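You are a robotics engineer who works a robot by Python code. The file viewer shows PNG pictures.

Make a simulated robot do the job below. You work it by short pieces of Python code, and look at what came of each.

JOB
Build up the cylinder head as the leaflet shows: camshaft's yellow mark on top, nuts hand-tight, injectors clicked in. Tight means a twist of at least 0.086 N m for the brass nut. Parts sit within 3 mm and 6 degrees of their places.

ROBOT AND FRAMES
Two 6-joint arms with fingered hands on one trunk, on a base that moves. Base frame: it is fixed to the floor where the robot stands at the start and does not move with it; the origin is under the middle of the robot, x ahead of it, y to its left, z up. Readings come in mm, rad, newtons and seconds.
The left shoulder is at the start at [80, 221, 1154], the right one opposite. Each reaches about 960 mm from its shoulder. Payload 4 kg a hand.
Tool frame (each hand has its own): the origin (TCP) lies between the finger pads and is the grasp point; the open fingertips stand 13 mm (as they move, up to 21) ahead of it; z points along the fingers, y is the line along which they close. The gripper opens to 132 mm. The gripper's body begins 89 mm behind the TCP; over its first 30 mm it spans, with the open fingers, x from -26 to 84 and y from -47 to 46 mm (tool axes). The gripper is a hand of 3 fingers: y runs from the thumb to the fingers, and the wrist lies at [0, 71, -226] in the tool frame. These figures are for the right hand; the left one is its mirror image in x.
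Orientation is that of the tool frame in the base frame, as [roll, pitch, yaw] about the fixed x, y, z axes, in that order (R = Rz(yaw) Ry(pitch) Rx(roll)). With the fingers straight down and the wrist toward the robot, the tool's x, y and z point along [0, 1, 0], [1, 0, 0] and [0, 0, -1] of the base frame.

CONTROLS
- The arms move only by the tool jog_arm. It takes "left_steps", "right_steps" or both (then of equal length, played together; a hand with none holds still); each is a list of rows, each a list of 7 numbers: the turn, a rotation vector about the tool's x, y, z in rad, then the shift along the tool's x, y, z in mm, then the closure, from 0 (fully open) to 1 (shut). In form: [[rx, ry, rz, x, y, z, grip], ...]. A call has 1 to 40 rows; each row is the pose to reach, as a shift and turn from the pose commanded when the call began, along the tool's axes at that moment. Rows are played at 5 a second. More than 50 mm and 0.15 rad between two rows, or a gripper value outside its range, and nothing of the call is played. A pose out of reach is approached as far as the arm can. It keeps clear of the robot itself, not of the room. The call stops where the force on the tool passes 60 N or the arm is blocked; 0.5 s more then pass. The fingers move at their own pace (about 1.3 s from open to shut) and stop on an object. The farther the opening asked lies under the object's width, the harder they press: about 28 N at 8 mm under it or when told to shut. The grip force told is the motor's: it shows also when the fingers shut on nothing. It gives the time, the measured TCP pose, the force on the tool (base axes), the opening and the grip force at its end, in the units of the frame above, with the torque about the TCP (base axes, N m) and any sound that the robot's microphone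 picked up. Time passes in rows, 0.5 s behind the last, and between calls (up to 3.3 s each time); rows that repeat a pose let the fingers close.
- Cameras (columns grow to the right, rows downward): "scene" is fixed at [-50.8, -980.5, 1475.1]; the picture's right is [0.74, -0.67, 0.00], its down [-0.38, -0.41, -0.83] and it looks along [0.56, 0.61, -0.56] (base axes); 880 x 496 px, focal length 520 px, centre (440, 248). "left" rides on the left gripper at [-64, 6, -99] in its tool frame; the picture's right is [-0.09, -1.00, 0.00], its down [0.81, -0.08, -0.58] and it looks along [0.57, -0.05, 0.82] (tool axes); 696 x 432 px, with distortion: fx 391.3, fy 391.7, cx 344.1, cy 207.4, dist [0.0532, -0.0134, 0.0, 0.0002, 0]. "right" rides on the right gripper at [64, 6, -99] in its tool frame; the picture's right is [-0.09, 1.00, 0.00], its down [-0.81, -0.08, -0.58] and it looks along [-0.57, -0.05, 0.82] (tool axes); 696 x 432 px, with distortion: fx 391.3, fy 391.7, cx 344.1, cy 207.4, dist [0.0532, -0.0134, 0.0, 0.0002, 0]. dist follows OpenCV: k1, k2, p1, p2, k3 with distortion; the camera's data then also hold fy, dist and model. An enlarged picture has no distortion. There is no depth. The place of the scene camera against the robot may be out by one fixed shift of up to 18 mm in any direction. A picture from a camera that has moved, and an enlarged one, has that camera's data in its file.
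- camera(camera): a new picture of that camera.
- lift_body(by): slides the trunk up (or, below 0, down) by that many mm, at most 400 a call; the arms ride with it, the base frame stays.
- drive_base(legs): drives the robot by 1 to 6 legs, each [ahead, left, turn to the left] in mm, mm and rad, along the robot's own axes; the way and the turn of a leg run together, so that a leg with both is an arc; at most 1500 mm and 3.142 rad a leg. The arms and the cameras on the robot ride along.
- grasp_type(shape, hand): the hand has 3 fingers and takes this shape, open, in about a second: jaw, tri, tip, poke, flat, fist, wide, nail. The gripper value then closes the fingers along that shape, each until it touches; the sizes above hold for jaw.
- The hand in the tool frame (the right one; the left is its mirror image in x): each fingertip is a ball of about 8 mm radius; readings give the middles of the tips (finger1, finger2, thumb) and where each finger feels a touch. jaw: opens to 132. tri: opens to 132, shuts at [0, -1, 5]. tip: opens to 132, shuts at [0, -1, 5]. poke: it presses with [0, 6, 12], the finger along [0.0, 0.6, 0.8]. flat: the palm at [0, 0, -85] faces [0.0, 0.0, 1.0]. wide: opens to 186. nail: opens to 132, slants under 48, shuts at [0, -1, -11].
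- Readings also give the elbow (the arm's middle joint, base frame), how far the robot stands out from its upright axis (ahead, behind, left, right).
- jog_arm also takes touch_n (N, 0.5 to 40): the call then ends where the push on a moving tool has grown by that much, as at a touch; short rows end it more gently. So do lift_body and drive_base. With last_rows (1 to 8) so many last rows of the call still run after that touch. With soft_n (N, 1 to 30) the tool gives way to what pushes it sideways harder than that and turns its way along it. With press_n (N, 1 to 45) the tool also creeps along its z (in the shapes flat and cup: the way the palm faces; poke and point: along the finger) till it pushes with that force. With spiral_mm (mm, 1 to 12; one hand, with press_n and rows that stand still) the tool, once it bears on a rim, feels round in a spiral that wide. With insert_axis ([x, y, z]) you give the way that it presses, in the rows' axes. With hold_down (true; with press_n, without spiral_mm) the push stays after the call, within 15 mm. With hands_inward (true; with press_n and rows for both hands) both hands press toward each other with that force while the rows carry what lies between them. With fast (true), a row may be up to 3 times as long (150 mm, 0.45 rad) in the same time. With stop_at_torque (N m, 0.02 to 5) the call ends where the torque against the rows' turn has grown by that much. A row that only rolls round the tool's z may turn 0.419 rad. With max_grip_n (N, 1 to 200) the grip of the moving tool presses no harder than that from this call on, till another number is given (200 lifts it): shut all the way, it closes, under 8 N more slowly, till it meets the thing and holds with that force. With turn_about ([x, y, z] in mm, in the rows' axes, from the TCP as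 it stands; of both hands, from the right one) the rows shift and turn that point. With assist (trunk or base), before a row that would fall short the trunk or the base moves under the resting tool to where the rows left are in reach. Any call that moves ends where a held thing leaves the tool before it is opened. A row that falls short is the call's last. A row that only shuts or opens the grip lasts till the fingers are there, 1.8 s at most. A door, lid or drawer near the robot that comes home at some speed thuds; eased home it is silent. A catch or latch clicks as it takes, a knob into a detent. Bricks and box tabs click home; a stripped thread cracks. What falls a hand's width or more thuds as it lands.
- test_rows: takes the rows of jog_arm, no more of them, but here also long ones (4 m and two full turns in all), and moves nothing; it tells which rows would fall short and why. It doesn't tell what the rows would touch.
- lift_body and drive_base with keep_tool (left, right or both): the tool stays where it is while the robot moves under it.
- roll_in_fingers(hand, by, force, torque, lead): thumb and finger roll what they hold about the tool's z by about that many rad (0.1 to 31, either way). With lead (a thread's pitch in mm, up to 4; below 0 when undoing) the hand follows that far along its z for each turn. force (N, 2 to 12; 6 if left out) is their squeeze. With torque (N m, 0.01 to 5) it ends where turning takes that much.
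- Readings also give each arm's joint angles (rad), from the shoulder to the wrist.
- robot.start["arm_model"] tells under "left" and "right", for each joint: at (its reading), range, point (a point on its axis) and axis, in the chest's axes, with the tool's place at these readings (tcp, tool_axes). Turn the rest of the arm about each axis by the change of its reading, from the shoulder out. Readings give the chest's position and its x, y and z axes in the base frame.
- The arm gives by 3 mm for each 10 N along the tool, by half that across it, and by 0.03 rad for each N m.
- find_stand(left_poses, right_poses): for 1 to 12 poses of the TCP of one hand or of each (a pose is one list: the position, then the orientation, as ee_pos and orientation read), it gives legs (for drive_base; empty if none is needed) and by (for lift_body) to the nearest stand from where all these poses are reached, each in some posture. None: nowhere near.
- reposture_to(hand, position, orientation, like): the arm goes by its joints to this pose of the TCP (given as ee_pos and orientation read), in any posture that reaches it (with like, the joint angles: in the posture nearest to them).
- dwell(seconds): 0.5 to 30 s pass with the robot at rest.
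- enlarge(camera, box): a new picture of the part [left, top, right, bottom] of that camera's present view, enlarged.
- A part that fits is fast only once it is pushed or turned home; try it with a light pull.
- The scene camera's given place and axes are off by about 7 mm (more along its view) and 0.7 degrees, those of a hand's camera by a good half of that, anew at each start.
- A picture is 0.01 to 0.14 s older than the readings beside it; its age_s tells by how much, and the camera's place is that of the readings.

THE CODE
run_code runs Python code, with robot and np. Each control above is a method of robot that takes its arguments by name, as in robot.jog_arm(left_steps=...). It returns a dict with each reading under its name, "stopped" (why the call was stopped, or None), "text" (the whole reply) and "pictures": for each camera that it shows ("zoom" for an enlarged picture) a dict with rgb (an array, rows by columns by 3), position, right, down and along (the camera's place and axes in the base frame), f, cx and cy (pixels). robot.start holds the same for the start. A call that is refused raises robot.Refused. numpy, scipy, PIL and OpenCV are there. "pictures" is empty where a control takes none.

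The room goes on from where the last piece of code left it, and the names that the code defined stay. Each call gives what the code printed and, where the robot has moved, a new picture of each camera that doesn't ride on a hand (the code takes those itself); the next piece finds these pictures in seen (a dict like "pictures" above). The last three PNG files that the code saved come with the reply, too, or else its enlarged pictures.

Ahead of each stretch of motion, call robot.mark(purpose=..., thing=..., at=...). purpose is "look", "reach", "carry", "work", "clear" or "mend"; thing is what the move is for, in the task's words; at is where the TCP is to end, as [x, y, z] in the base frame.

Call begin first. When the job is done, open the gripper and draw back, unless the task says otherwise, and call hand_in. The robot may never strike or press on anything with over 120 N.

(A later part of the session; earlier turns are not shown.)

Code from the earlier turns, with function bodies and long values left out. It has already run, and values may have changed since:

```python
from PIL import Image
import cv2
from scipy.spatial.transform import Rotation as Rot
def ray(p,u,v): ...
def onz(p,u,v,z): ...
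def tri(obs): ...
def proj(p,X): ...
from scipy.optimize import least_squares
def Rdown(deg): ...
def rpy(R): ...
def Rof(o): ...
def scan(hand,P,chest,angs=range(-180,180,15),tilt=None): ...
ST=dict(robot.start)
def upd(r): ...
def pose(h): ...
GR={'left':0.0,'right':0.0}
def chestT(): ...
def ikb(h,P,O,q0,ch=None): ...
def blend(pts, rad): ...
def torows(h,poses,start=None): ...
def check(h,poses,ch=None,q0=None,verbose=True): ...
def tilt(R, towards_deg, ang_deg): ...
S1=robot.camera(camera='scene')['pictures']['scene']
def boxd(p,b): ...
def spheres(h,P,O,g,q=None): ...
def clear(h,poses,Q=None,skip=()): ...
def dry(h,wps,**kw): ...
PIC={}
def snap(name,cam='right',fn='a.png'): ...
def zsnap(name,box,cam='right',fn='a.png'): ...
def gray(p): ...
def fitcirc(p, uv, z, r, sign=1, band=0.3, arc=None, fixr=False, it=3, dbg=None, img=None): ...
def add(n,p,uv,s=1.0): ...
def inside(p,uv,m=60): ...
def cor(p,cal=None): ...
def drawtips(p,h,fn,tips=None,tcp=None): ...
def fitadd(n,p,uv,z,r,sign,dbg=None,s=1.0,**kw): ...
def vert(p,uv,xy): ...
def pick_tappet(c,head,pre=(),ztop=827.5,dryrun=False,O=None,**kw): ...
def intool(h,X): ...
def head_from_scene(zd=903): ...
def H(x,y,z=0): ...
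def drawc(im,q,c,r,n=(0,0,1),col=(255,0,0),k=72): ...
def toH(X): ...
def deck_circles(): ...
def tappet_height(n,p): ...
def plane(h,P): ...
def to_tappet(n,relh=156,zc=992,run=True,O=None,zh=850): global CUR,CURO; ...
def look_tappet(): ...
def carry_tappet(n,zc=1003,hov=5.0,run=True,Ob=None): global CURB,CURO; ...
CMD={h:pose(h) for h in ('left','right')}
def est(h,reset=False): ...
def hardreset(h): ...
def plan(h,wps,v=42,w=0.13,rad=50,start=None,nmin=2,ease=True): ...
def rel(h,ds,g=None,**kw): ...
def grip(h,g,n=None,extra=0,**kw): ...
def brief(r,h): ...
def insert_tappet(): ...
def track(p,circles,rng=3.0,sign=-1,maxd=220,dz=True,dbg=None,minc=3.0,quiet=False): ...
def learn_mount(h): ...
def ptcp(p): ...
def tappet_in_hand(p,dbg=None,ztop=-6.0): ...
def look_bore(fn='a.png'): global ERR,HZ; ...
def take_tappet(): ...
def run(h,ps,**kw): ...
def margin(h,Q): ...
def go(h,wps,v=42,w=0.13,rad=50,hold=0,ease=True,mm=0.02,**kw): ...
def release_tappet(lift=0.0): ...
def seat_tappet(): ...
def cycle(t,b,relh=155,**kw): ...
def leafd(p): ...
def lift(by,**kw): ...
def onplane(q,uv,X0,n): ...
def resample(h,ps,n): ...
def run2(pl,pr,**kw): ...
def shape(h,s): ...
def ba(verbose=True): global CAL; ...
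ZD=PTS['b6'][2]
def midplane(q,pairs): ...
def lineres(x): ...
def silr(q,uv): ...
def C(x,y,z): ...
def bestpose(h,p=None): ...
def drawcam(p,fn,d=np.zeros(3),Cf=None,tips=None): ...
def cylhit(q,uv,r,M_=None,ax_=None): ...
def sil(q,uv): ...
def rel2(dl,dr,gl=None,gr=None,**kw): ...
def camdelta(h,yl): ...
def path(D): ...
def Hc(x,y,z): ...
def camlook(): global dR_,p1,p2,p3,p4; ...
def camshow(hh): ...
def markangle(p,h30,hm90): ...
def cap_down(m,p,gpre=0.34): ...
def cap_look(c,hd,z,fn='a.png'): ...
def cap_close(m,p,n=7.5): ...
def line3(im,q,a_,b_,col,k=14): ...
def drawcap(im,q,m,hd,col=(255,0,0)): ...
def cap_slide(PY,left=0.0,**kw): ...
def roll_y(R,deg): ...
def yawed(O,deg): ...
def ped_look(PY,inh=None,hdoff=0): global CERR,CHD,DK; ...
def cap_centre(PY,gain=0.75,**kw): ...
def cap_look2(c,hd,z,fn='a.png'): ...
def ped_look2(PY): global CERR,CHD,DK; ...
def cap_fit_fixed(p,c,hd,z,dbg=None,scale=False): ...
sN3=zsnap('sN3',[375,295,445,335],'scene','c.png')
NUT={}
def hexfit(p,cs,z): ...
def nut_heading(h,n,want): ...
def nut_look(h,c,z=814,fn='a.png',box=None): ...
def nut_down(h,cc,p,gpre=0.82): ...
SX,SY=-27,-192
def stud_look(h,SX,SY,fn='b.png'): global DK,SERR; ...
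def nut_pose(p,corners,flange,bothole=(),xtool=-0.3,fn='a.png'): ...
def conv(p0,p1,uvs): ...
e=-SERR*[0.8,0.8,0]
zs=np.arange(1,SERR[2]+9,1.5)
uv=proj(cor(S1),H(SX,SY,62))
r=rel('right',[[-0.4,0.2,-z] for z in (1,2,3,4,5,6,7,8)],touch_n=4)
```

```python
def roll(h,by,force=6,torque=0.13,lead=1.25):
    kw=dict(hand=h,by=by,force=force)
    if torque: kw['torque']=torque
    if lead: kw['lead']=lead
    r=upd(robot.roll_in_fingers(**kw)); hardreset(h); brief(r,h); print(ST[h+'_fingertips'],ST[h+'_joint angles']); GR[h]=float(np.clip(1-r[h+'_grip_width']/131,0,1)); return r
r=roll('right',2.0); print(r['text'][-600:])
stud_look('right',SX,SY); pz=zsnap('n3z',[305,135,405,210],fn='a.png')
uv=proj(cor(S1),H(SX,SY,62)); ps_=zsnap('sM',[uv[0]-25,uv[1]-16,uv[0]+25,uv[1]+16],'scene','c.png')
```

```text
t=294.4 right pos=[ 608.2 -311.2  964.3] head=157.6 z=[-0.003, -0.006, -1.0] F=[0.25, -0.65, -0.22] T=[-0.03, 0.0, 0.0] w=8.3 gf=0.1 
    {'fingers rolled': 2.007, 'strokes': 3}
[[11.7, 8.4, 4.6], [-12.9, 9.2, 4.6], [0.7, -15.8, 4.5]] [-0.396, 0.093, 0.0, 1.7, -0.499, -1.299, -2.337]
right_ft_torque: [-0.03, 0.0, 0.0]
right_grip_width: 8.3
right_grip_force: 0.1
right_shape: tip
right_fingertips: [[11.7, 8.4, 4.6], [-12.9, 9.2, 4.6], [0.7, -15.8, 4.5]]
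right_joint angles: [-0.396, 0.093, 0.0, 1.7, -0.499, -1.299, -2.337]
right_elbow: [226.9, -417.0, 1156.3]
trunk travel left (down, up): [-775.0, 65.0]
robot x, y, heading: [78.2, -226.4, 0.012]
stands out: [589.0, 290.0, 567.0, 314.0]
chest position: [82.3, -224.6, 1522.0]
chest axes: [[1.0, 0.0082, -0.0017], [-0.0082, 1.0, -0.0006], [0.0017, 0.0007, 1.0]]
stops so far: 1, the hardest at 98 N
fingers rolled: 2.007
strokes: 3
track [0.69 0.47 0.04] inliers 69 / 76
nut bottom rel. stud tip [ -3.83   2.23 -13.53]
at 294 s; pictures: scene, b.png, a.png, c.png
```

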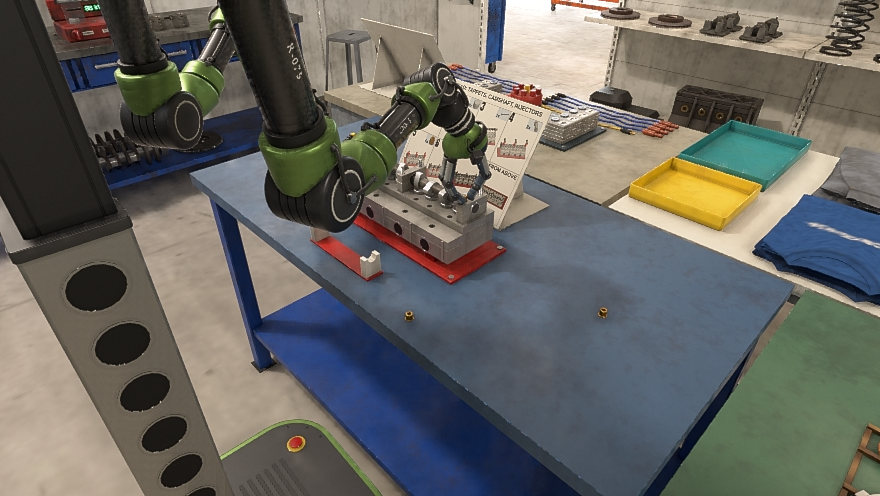

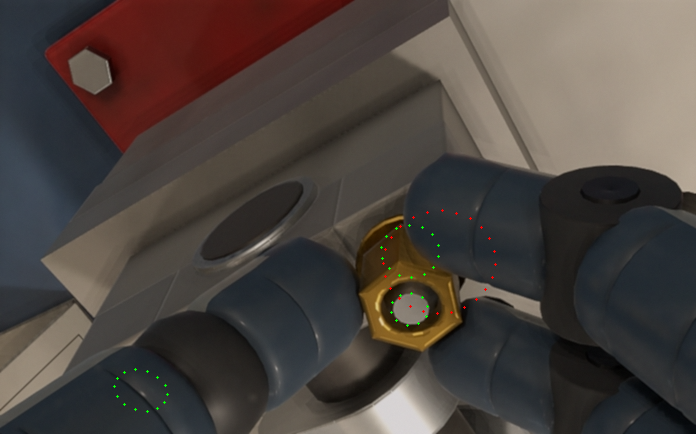

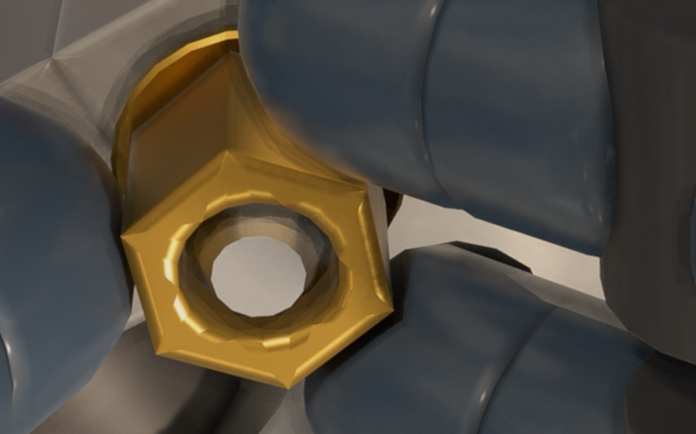

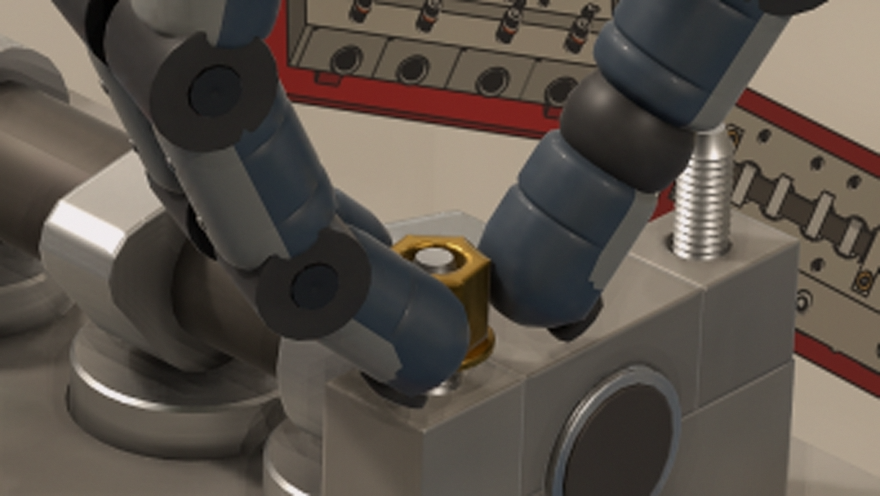

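```python
import time
def nut_state(SX,SY,h='right',fn='c.png'):
    uv=proj(cor(S1),H(SX,SY,55)); ps_=zsnap('sM',[uv[0]-20,uv[1]-12,uv[0]+20,uv[1]+12],'scene',None); im=ps_['rgb'].copy(); q=cor(ps_)
    drawc(im,q,H(SX,SY,58),7.5,k=18); drawc(im,q,H(SX,SY,44.2),8.55,k=24,col=(0,255,0)); drawc(im,q,H(SX,SY,61),2.6,k=10,col=(0,255,255)); Image.fromarray(im).save(fn)
    if h: zsnap('n3z',[285,115,415,210],h,'a.png')
rel('right',[[0,0,1.2]])
t0=time.time(); r=roll('right',10.0); print(time.time()-t0); nut_state(SX,SY)
```

```text
t=294.9 right pos=[ 608.5 -311.2  964.6] head=157.6 z=[-0.003, -0.006, -1.0] F=[-0.9, 0.1, 0.4] T=[0.0, 0.04, -0.01] w=7.6 gf=0.0 
    {'right_touch': [[4.5, 5.3, 5.4], None, None]}
t=359.3 right pos=[ 607.5 -311.   963.7] head=106.5 z=[0.004, 0.01, -1.0] F=[0.47, -0.49, 0.07] T=[-0.04, 0.0, 0.0] w=11.5 gf=0.0 
    {'right_touch': [None, None, [0.5, -6.1, 4.3]], 'fingers rolled': 9.25, 'strokes': 9}
[[12.1, 12.9, 5.3], [-12.4, 13.4, 5.2], [0.4, -14.9, 4.3]] [-0.431, 0.243, 0.0, 1.508, -0.702, -1.798, -1.56]
59.51427412033081
at 359 s; pictures: scene, c.png, a.png
```

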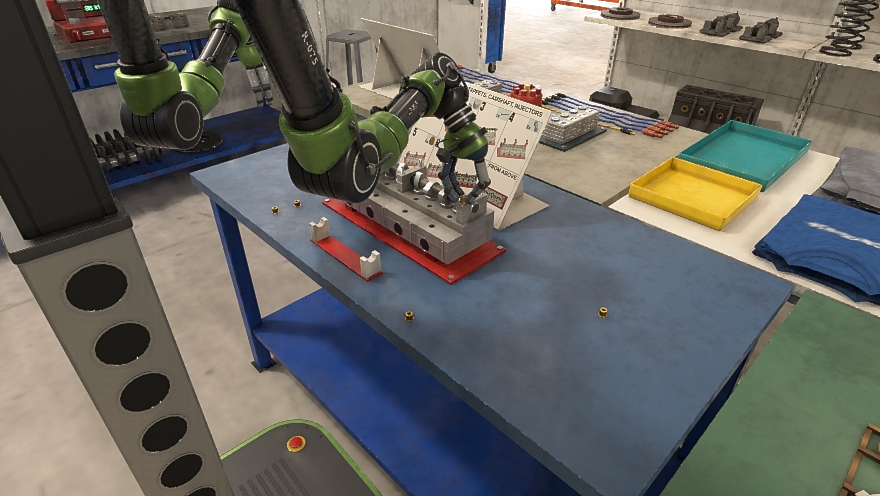

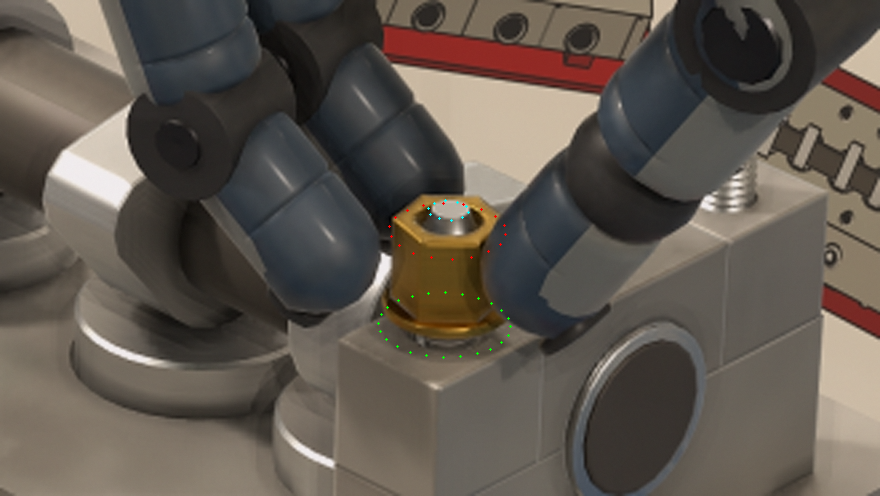

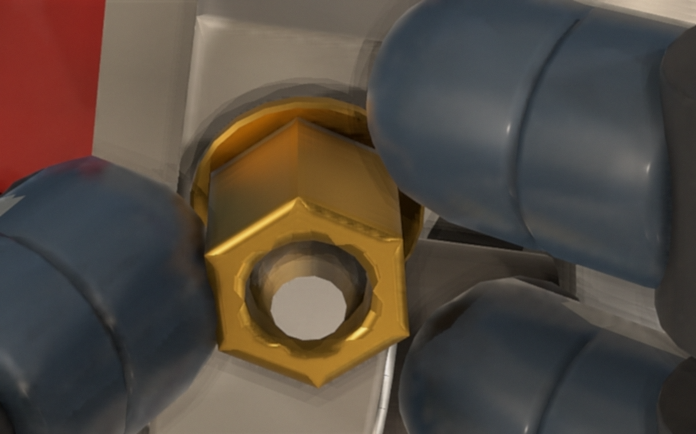

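```python
def hrange(h,P,hd0,ch=None,mm=0.07,q0=None):
    out=[]
    q00,e=ikb(h,P,Rdown(hd0),np.array(ST[h+'_joint angles']) if q0 is None else q0,ch)
    for s in (1,-1):
        q=q00; a_=hd0
        while abs(a_-hd0)<360:
            q2,e=ikb(h,P,Rdown(a_+s*4),q,ch)
            if e>0.5 or margin(h,q2[None]).min()<mm or q2[3]<0.4: break
            q=q2; a_+=s*4
        out.append(a_)
    return out
c,A=chestT()
for dz in (0,35,60):
    ch=(c+[0,0,dz],A)
    print(dz,'R',[(sx,sy,hrange('right',H(sx,sy,60),150,ch,q0=[-0.4,0.2,0,1.6,-0.5,-1.4,-2.3])) for sx,sy in ((-27,-192),(27,-192),(-27,0),(27,0))])
    print(dz,'L',[(sx,sy,hrange('left',H(sx,sy,60),-130,ch,q0=[0,0.2,0,1.6,-0.5,-1.4,-2.3])) for sx,sy in ((-27,192),(27,192),(-27,0),(27,0))])
def stud_tip(h,SX,SY,fn='a.png'):
    p=zsnap('n3z',[275,105,425,225],h,None); q=cor(p); dbg=p['rgb'].copy()
    d=track(p,[(H(SX,SY,61),2.55)],rng=3,sign=1,dz=False,quiet=True,dbg=dbg,minc=2)
    P,O=ptcp(p); t=O.T@(H(SX,SY,61)+(0 if d is None else d)-P); Image.fromarray(dbg).save(fn); print('stud tip in tool',t,'d',d); return t
stud_tip('right',SX,SY)
```

```text
0 R [(-27, -192, [186, 94]), (27, -192, [186, 86]), (-27, 0, [206, 98]), (27, 0, [202, 90])]
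0 L [(-27, 192, [-70, -158]), (27, 192, [-66, -158]), (-27, 0, [-94, -182]), (27, 0, [-86, -182])]
35 R [(-27, -192, [186, 86]), (27, -192, [186, 70]), (-27, 0, [206, 54]), (27, 0, [202, 110])]
35 L [(-27, 192, [-62, -158]), (27, 192, [-54, -158]), (-27, 0, [-86, -182]), (27, 0, [-74, -182])]
60 R [(-27, -192, [186, 78]), (27, -192, [186, 54]), (-27, 0, [206, 82]), (27, 0, [206, 122])]
60 L [(-27, 192, [-54, -158]), (27, 192, [-42, -162]), (-27, 0, [-78, -186]), (27, 0, [-58, -182])]
stud tip in tool [ 0.14  0.64 -0.4 ] d [ 1.5  -1.09 -0.  ]
at 359 s; pictures: a.png
```

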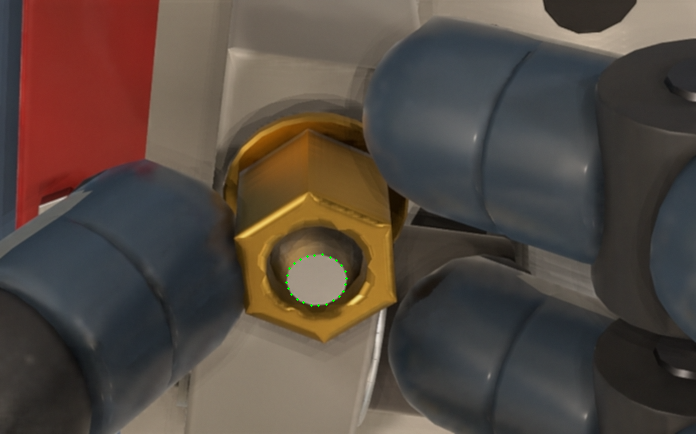

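```python
NY=2.5
def heading(O): return np.degrees(np.arctan2(O[1,1],O[0,1]))
def strokes(h,n,hi,lo,tip,dz0=0.0,dzs=0.29,gopen=0.85,fn=8,end_open=True,**kw):
    # tip: stud axis in the tool frame now; turns clockwise from heading hi to lo, n times
    Pc,Oc=CMD[h]; h0=heading(pose(h)[1]); h0=lo+((h0-lo+90)%360-90); piv=np.array([0,NY,0.]); sh=np.array([tip[0],tip[1]-NY,dz0])
    rows=[]; cur=h0
    def add_(hd,g): rows.append([0,0,float(np.radians(h0-hd)),*map(float,sh),g])
    held=GR[h]>0.97
    for k in range(n):
        if not (k==0 and held):
            if k==0: add_(cur,gopen)
            m=int(np.ceil(abs(hi-cur)/22.5))
            if abs(hi-cur)>3:
                fr=np.linspace(0,1,m+1)[1:]
                for f in fr: add_(cur+(hi-cur)*f,gopen)
                cur=hi; sh[2]+=dzs; add_(cur,gopen)
            add_(cur,1.0)
        m=int(np.ceil(abs(cur-lo)/21))+1; wt=np.ones(m); wt[0]=0.6; wt[-1]=0.45; fr=np.cumsum(wt)/wt.sum()
        for f in fr: add_(cur+(lo-cur)*f,1.0)
        cur=lo
        if k<n-1 or end_open: add_(cur,gopen)
    r=upd(robot.jog_arm(**{h+'_steps':rows},turn_about=piv.tolist(),max_grip_n=fn,**kw))
    if r.get('stopped') or any('out of reach' in k for k in r): hardreset(h); GR[h]=1.0 if r[h+'_grip_force']>2 else gopen
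    else:
        O2=Oc@Rot.from_rotvec(rows[-1][:3]).as_matrix(); CMD[h]=(Pc+Oc@(piv+sh)-O2@piv,O2); est(h); GR[h]=rows[-1][6]
    brief(r,h); return r
def nut_height(SX,SY,fn='c.png'):
    uv=proj(cor(S1),H(SX,SY,55)); ps_=zsnap('sM',[uv[0]-20,uv[1]-12,uv[0]+20,uv[1]+12],'scene',None); q=cor(ps_); im=ps_['rgb'].copy()
    for z in (44,46,48,50): 
        a_=np.arctan2(-0.61,-0.56); X=H(SX,SY,z)+8.55*np.array([np.cos(a_),np.sin(a_),0]); u=proj(q,X); cv2.line(im,(int(u[0])-12,int(round(u[1]))),(int(u[0])+12,int(round(u[1]))),(0,255,0),1)
    drawc(im,q,H(SX,SY,57),7.5,k=18); Image.fromarray(im).save(fn)
tip=np.array([0.14,0.64,-0.4])
t0=ST['clock']; r=strokes('right',3,181,97,tip); print(ST['clock']-t0); tip=stud_tip('right',SX,SY); nut_height(SX,SY)
```

```text
t=372.6 right pos=[ 607.8 -312.8  963. ] head=96.9 z=[0.001, 0.005, -1.0] F=[0.5, 0.1, -0.2] T=[0.0, -0.02, -0.03] w=20.3 gf=0.0 
13.300000000000011
stud tip in tool [ 0.25  1.87 -0.32] d [ 0.18 -0.5  -0.  ]
at 373 s; pictures: scene, a.png, c.png
```

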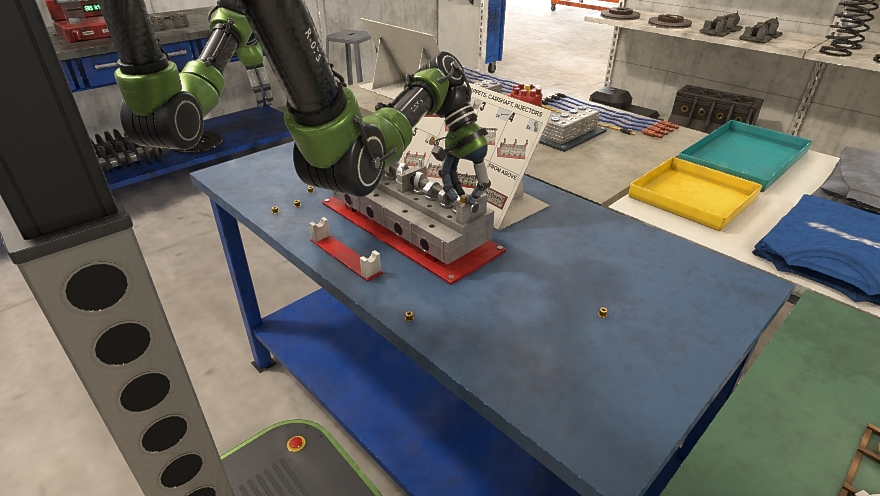

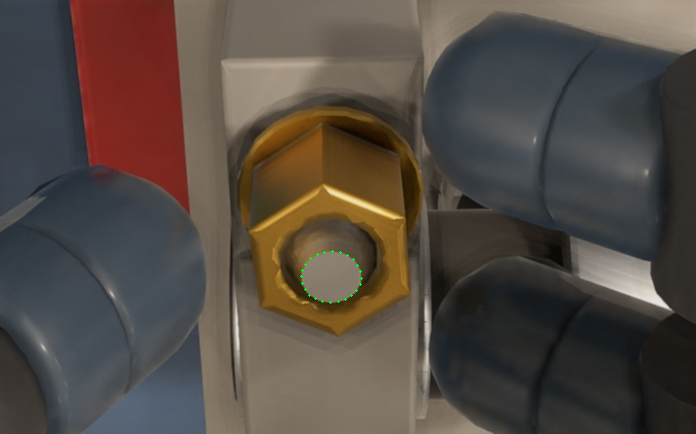

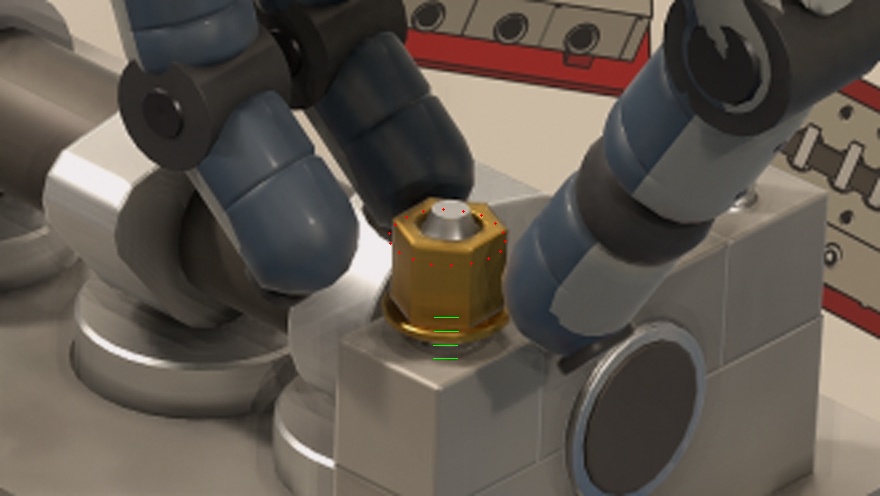

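```python
r=strokes('right',3,181,97,tip); tip=stud_tip('right',SX,SY); nut_height(SX,SY,'b.png')
r=strokes('right',2,181,97,tip); tip=stud_tip('right',SX,SY); nut_height(SX,SY)
```

```text
t=385.2 right pos=[ 607.1 -314.1  962.3] head=97.1 z=[0.003, 0.007, -1.0] F=[-0.3, 0.0, -0.1] T=[0.0, 0.01, 0.0] w=19.5 gf=0.2 
stud tip in tool [-1.64  3.16 -0.77] d [ 2.11 -0.29 -0.  ]
t=394.1 right pos=[ 610.2 -312.   960.9] head=96.9 z=[-0.002, 0.006, -1.0] F=[-0.4, 0.6, 0.3] T=[0.02, 0.02, -0.03] w=20.8 gf=0.0 
stud tip in tool [ 0.56  2.35 -2.32] d [ 1.47  0.61 -0.  ]
at 394 s; pictures: scene, b.png, a.png, c.png
```

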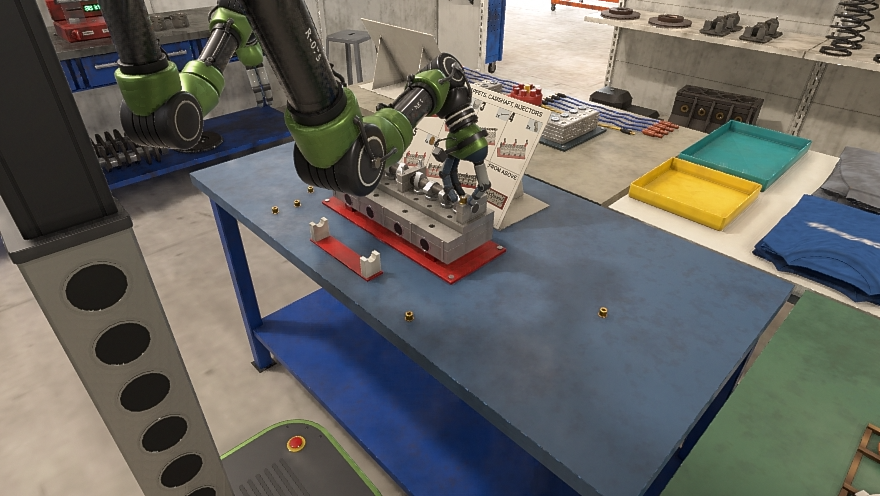

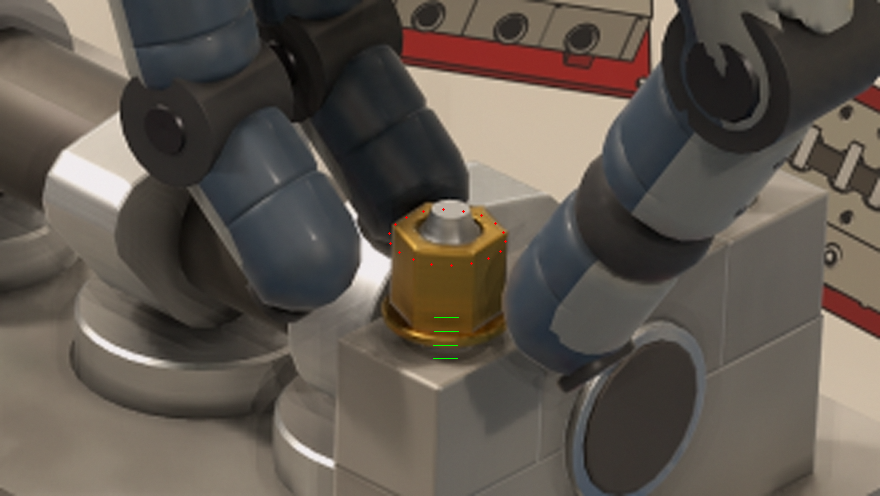

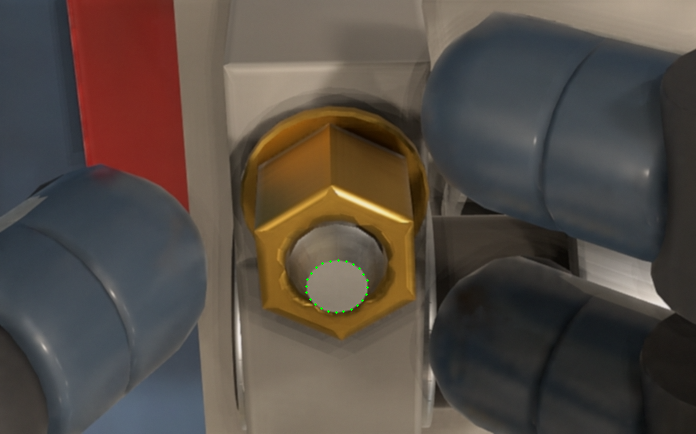

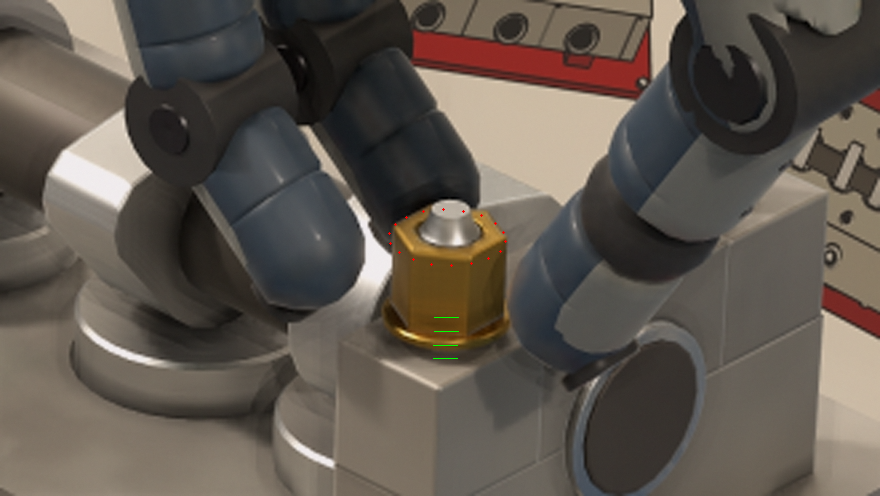

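```python
rel('right',[[0,0,1.2]])
r=roll('right',8.0,force=9,torque=0.14,lead=0.3); print(r['text'][-400:]); tip=stud_tip('right',SX,SY); nut_height(SX,SY)
```

```text
t=394.7 right pos=[ 609.8 -311.2  961. ] head=97.0 z=[-0.002, 0.006, -1.0] F=[0.0, 0.0, -0.1] T=[0.0, -0.02, 0.0] w=20.9 gf=0.2 
t=458.4 right pos=[ 609.3 -311.2  961. ] head=117.5 z=[0.004, 0.02, -1.0] F=[-0.68, -0.62, -0.21] T=[0.0, -0.02, -0.01] w=9.0 gf=0.1 
    {'right_touch': [[4.5, 5.4, 5.2], None, [0.6, -4.3, 3.3]], 'fingers rolled': 7.994, 'strokes': 8}
[[12.4, 8.5, 5.0], [-12.4, 10.5, 4.8], [-0.1, -12.4, 3.2]] [-0.428, 0.201, 0.0, 1.555, -0.686, -1.676, -1.712]
201, 0.0, 1.555, -0.686, -1.676, -1.712]
right_elbow: [260.7, -397.3, 1164.4]
trunk travel left (down, up): [-775.0, 65.0]
robot x, y, heading: [78.2, -226.4, 0.012]
stands out: [567.0, 290.0, 567.0, 315.0]
chest position: [82.5, -224.6, 1522.0]
chest axes: [[1.0, 0.0082, -0.0019], [-0.0082, 1.0, -0.0006], [0.0019, 0.0007, 1.0]]
stops so far: 1, the hardest at 98 N
fingers rolled: 7.994
strokes: 8
stud tip in tool [-0.84  1.79 -2.21] d [ 1.07  0.16 -0.  ]
at 458 s; pictures: scene, a.png, c.png
```

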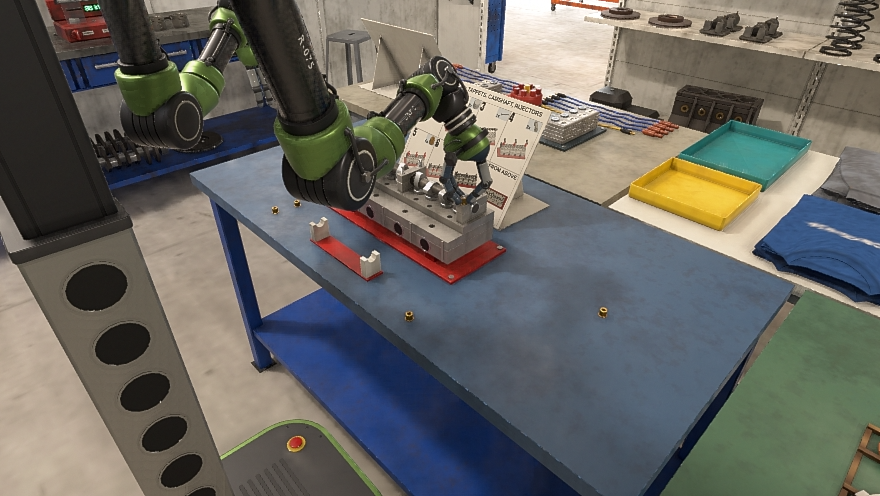

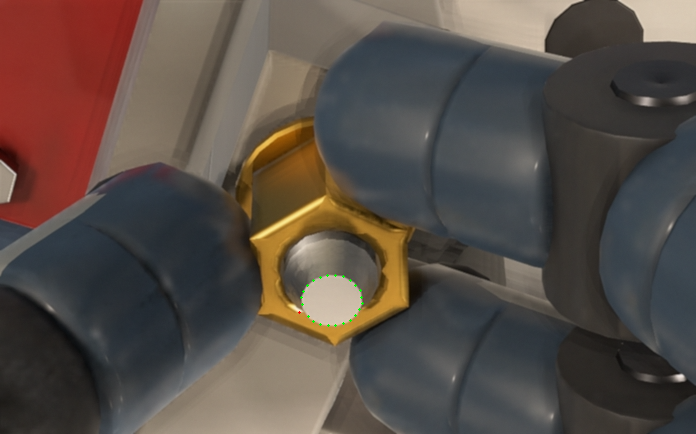

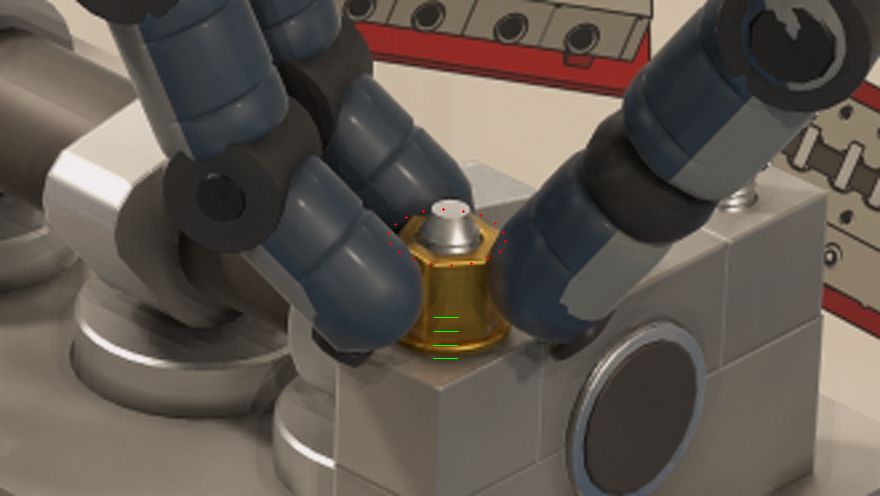

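```python
def about(h,tip,hd,dz=0.0,ny=NY):
    # pose with the stud axis at tool (0,ny), upright, given the stud's present place in the tool frame
    Pc,Oc=CMD[h]; ax_=Pc+Oc@np.array([tip[0],tip[1],0]); O=Rdown(hd); P=ax_-O@np.array([0,ny,0]); P[2]=Pc[2]+dz; return P,O
def regrip(h,tip,hd,dz=0.0,fn=15,gopen=0.85,ny=NY):
    Pc,Oc=CMD[h]; h0=heading(Oc); h0=hd+((h0-hd+180)%360-180); m=max(1,int(np.ceil(abs(hd-h0)/20)))
    ps=[(Pc,Oc,gopen)]+[(*about(h,tip,h0+(hd-h0)*f,dz*f,ny),gopen) for f in np.linspace(0,1,m+1)[1:]]; ps+=[ps[-1],(ps[-1][0],ps[-1][1],1.0)]
    return run(h,ps,max_grip_n=fn,fast=True)
def twist(h,ang,step=0.08,ny=NY,**kw):
    m=int(np.ceil(abs(ang)/step)); rows=[[0,0,float(ang*k/m),0,0,0,1.0] for k in range(1,m+1)]
    Pc,Oc=CMD[h]; piv=np.array([0,ny,0.]); r=upd(robot.jog_arm(**{h+'_steps':rows},turn_about=piv.tolist(),**kw))
    if r.get('stopped'): hardreset(h)
    else:
        O2=Oc@Rot.from_rotvec([0,0,ang]).as_matrix(); CMD[h]=(Pc+Oc@piv-O2@piv,O2); est(h)
    brief(r,h); return r
def tz(h,r,ny=NY):
    F=np.array(r.get(h+'_mean force',r[h+'_ft_force'])); T=np.array(r[h+'_ft_torque']); O=pose(h)[1]; return float((T-np.cross(O@[0,ny*1e-3,0],F))[2])
print(robot.camera(camera='right').keys())
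r=regrip('right',tip,176,dz=0.3,fn=15); print(ST['right_fingertips']); tip=stud_tip('right',SX,SY,'b.png')
r=twist('right',0.6,stop_at_torque=0.13); print('Tz',tz('right',r)); tip=stud_tip('right',SX,SY); nut_height(SX,SY)
```

```text
dict_keys(['stopped', 'text', 'taken', 'pictures'])
t=461.1 right pos=[ 612.3 -309.4  960.1] head=175.9 z=[0.0, -0.008, -1.0] F=[0.88, 0.27, 0.58] T=[0.04, 0.07, -0.02] w=1.9 gf=9.9 
    {'right_touch': [[5.9, 7.7, 10.6], [-7.1, 5.1, 11.6], [0.1, -3.7, 3.9]]}
[[12.3, 9.6, 5.9], [-12.2, 6.7, 4.4], [0.5, -10.2, 3.8]]
stud tip in tool [ 0.16  3.39 -1.84] d [-0.24 -0.22 -0.  ]
t=463.2 right pos=[ 611.8 -311.   960.8] head=141.8 z=[-0.006, -0.0, -1.0] F=[3.8, -1.4, 0.0] T=[0.1, 0.05, 0.03] w=2.6 gf=14.8 
    {'right_touch': [[7.2, 7.7, 11.8], [-6.9, 5.0, 11.1], [-0.6, -4.1, 3.9]]}
Tz 0.033129222639881134
stud tip in tool [ 1.07  3.12 -3.9 ] d [ 0.25 -2.31 -0.  ]
at 463 s; pictures: scene, b.png, a.png, c.png
```

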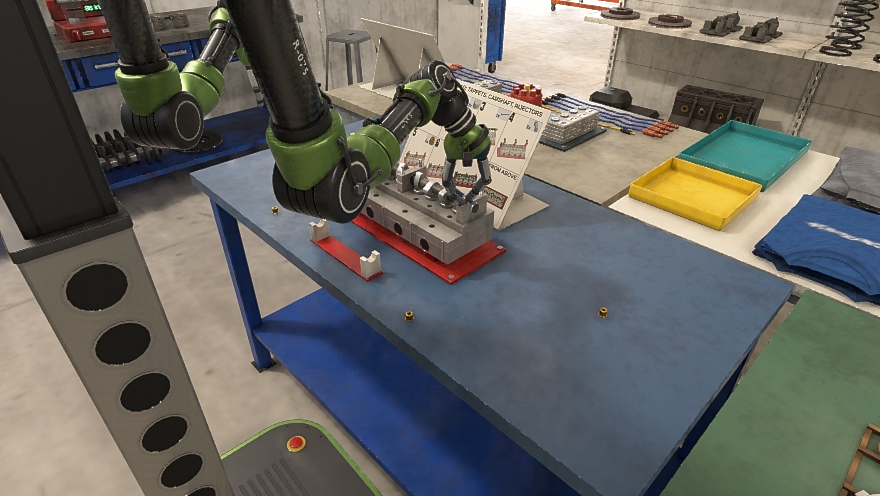

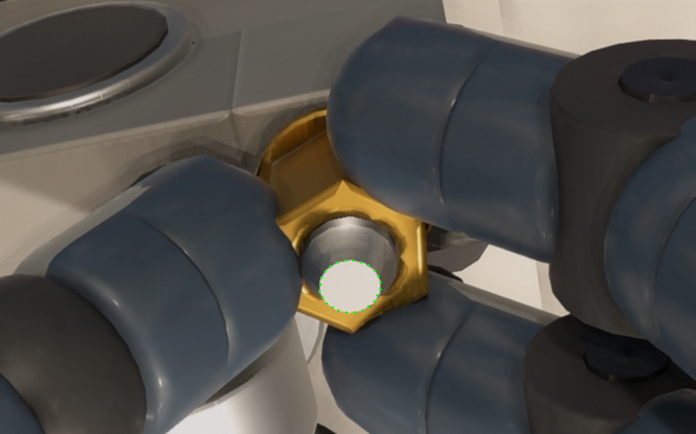

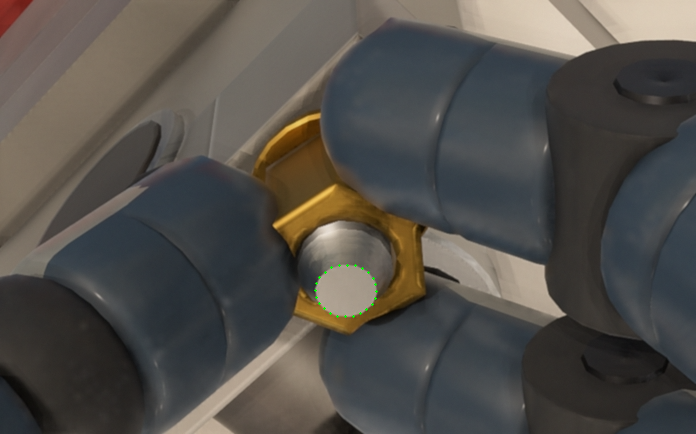

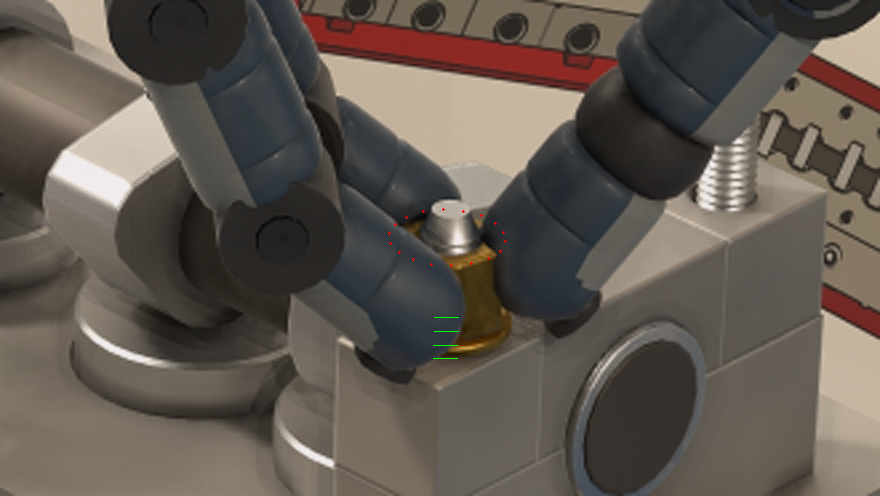

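```python
r=twist('right',0.78,stop_at_torque=0.11); print('Tz',tz('right',r)); tip=stud_tip('right',SX,SY); nut_height(SX,SY)
```

```text
t=465.6 right pos=[ 609.  -312.8  961.2] head=96.6 z=[-0.001, 0.001, -1.0] F=[3.7, -3.4, 0.1] T=[0.09, -0.02, 0.02] w=2.3 gf=14.8 
    {'right_touch': [[6.7, 7.9, 11.8], [-6.7, 5.7, 11.4], [-0.2, -4.4, 4.2]]}
Tz 0.0282079248699224
stud tip in tool [ 0.83  3.19 -3.73] d [ 0.78  0.41 -0.  ]
at 466 s; pictures: scene, a.png, c.png
```

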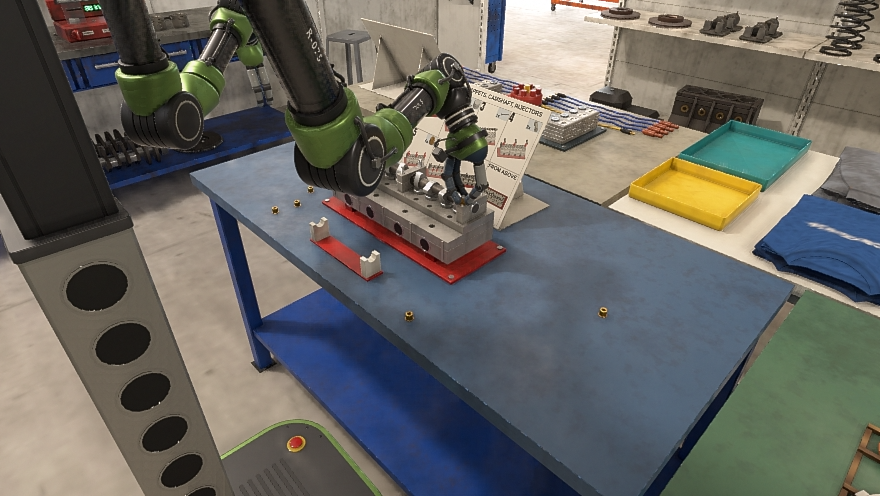

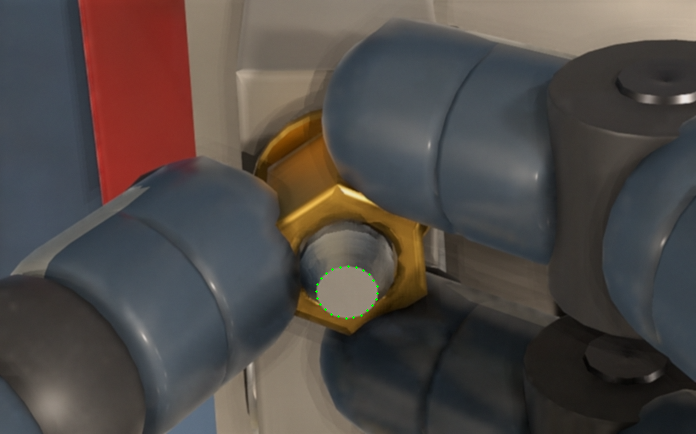

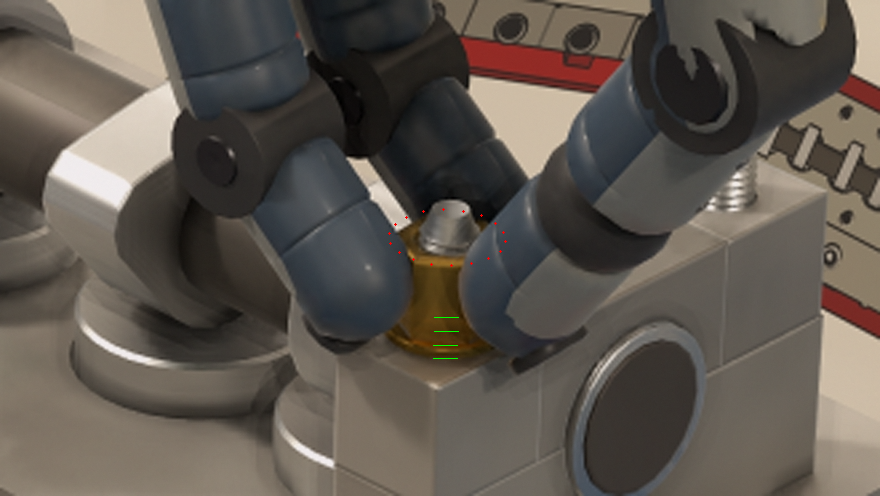

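```python
def tighten(h,SX,SY,hi,lo,nmax=3,lim=0.11,fn=15,dz=0.0):
    for k in range(nmax):
        tip=stud_tip(h,SX,SY)
        r=regrip(h,tip*[0.7,1,0]+[0,0.3*(NY-tip[1]),0],hi,dz=dz if k==0 else 0,fn=fn); t0=tz(h,r)
        r=twist(h,np.radians(hi-lo),step=0.13,stop_at_torque=lim); print('  Tz before',round(t0,3),'after',round(tz(h,r),3))
        if r.get('stopped'): break
    tip=stud_tip(h,SX,SY); nut_height(SX,SY); return r
r=tighten('right',SX,SY,157,97,2,dz=0.6)
```

```text
stud tip in tool [ 0.83  3.19 -3.73] d [ 0.78  0.41 -0.  ]
t=469.2 right pos=[ 610.5 -310.3  961.3] head=156.9 z=[0.004, -0.0, -1.0] F=[0.76, 0.0, 0.02] T=[0.0, 0.03, 0.01] w=1.9 gf=15.0 
    {'right_touch': [[6.0, 6.3, 10.6], [-6.0, 4.7, 9.5], [-0.3, -3.9, 4.1]]}
t=471.5 right pos=[ 608.2 -313.   961.5] head=97.1 z=[-0.003, 0.0, -1.0] F=[3.5, -4.8, -0.1] T=[0.07, -0.04, 0.01] w=1.1 gf=15.8 
    {'right_touch': [[7.2, 6.3, 11.8], [-6.6, 4.7, 12.5], [0.3, -4.1, 3.6]]}
  Tz before 0.011 after 0.017
stud tip in tool [ 0.21  2.94 -2.29] d [ 1.55 -1.28 -0.  ]
t=474.9 right pos=[ 610.1 -310.4  962.1] head=156.7 z=[0.004, -0.006, -1.0] F=[0.58, -0.45, 0.19] T=[-0.03, 0.03, 0.01] w=2.1 gf=11.8 
    {'right_touch': [[6.0, 7.3, 7.6], [-5.9, 2.9, 5.1], [-0.1, -4.4, 3.4]]}
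t=477.2 right pos=[ 608.6 -313.9  960.6] head=97.1 z=[0.004, -0.003, -1.0] F=[3.5, -4.6, 0.0] T=[-0.02, 0.0, 0.0] w=1.3 gf=15.3 
    {'right_touch': [[6.6, 3.3, 4.7], [-7.0, 3.1, 4.1], [-0.5, -3.6, 4.9]]}
  Tz before 0.01 after 0.007
stud tip in tool [ 0.32  2.88 -2.69] d [ 0.52  0.68 -0.  ]
at 477 s; pictures: scene, a.png, c.png
```

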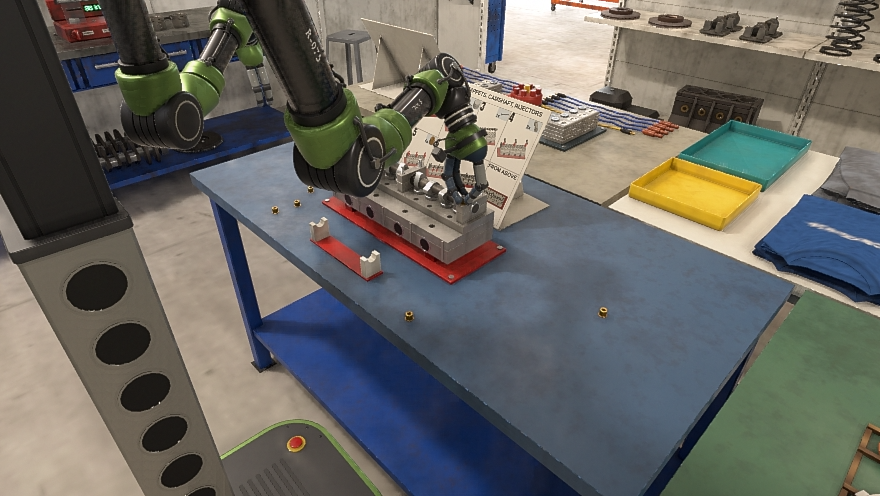

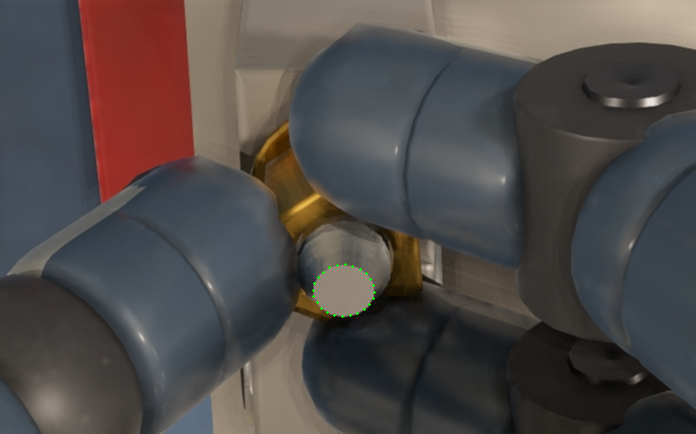

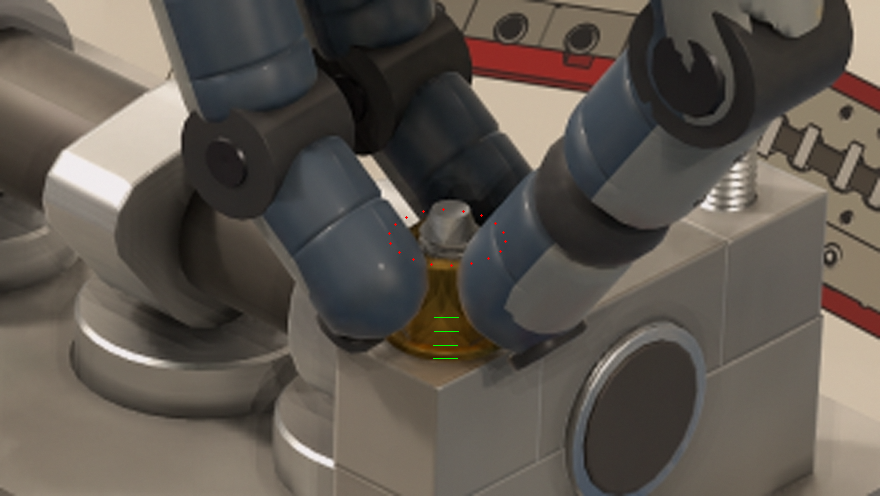

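```python
q=cor(PIC['sM'])
print('cap corner',toH(vert(PIC['sM'],(441,389),H(-37.5,-201))), toH(onz(q,441,389,ZD+44)), toH(onz(q,338,343,ZD+44)),toH(onz(q,826,187,ZD+44)))
print('stud tip',toH(vert(PIC['sM'],(450,209),H(-27,-192))))
print('cap bottom at corner',toH(vert(PIC['sM'],(822,313),H(37.5,-201))),toH(vert(PIC['sM'],(826,187),H(37.5,-201))))
qq=cor(sN3); print('table nut',toH(vert(sN3,(431,231),NUT['n1'][0]))[2]+ZD)
a_=np.arctan2(-0.77,-0.6); X=NUT['n1'][0]+8.55*np.array([np.cos(a_),np.sin(a_),0]); print('flange low edge on table',vert(sN3,(432,328),X))
p=zsnap('tmp',[300,120,400,200],'right','a.png'); uv=proj(cor(S1),H(SX,SY,50)); zsnap('sM',[uv[0]-10,uv[1]-7,uv[0]+10,uv[1]+7],'scene','b.png')
```

```text
cap corner [ -37.22 -201.31   42.44] [ -39.23 -203.17   44.  ] [ -40.2  -185.68   44.  ] [  37.25 -201.05   44.  ]
stud tip [ -26.82 -192.19   61.13]
cap bottom at corner [  37.75 -201.31   24.74] [  37.42 -200.91   43.88]
table nut 814.1797315479788
flange low edge on table [ 393.66 -391.31  801.99]
at 477 s; pictures: a.png, b.png
```

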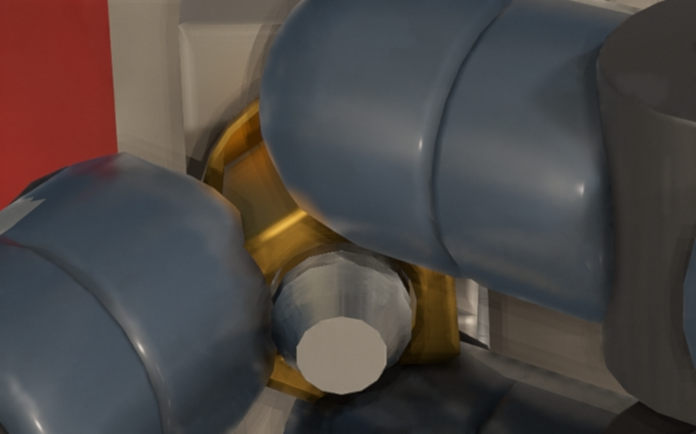

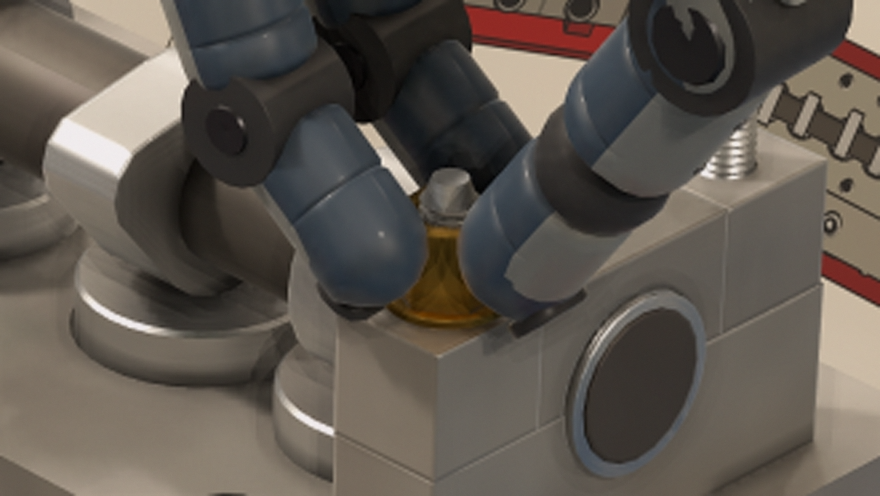

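```python
r=tighten('right',SX,SY,157,97,3,fn=14); print(r['text'][-300:])
```

```text
stud tip in tool [ 0.33  2.88 -2.69] d [ 0.51  0.68 -0.  ]
t=481.1 right pos=[ 611.4 -310.2  961.6] head=156.8 z=[-0.002, -0.003, -1.0] F=[0.23, -0.14, 0.28] T=[-0.03, 0.0, 0.03] w=1.3 gf=10.5 
    {'right_touch': [[5.3, 6.4, 5.1], [-5.8, 1.7, 6.3], [0.0, -4.0, 4.1]]}
t=483.4 right pos=[ 608.2 -311.4  960.3] head=97.1 z=[0.003, 0.002, -1.0] F=[6.8, -2.5, -0.1] T=[-0.04, -0.03, 0.03] w=1.3 gf=14.3 
    {'right_touch': [[6.9, 5.6, 4.3], [-7.1, 2.1, 4.8], [0.1, -4.8, 4.4]]}
  Tz before 0.03 after 0.046
stud tip in tool [ 0.79  2.09 -3.  ] d [ 0.81 -0.14 -0.  ]
t=487.5 right pos=[ 610.2 -311.6  961.2] head=156.9 z=[0.001, -0.001, -1.0] F=[0.86, -0.34, 0.47] T=[-0.01, -0.04, 0.03] w=1.3 gf=14.0 
    {'right_touch': [[7.1, 3.6, 5.1], [-6.9, 2.5, 4.8], [0.1, -5.2, 3.3]]}
t=489.8 right pos=[ 608.8 -313.6  961.6] head=113.4 z=[-0.0, 0.001, -1.0] F=[1.8, -1.1, -0.1] T=[0.01, 0.01, 0.05] w=1.9 gf=13.6 STOP: stopped in row 8 (right hand): the torque grew by the amount asked; the commanded pose is now the measured one
    {'right_touch': [[7.2, 4.5, 5.2], [-7.3, 4.4, 4.0], [1.7, -4.8, 3.8]]}
  Tz before 0.03 after 0.053
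stud tip in tool [-0.57  2.64 -1.63] d [ 0.67  0.   -0.  ]
[569.0, 290.0, 567.0, 315.0]
chest position: [81.3, -224.9, 1521.3]
chest axes: [[1.0, 0.0082, -0.0021], [-0.0082, 1.0, -0.0005], [0.0021, 0.0005, 1.0]]
stops so far: 1, the hardest at 98 N
stopped in row 8 (right hand): the torque grew by the amount asked; the commanded pose is now the measured one
at 490 s; pictures: scene, a.png, c.png
```

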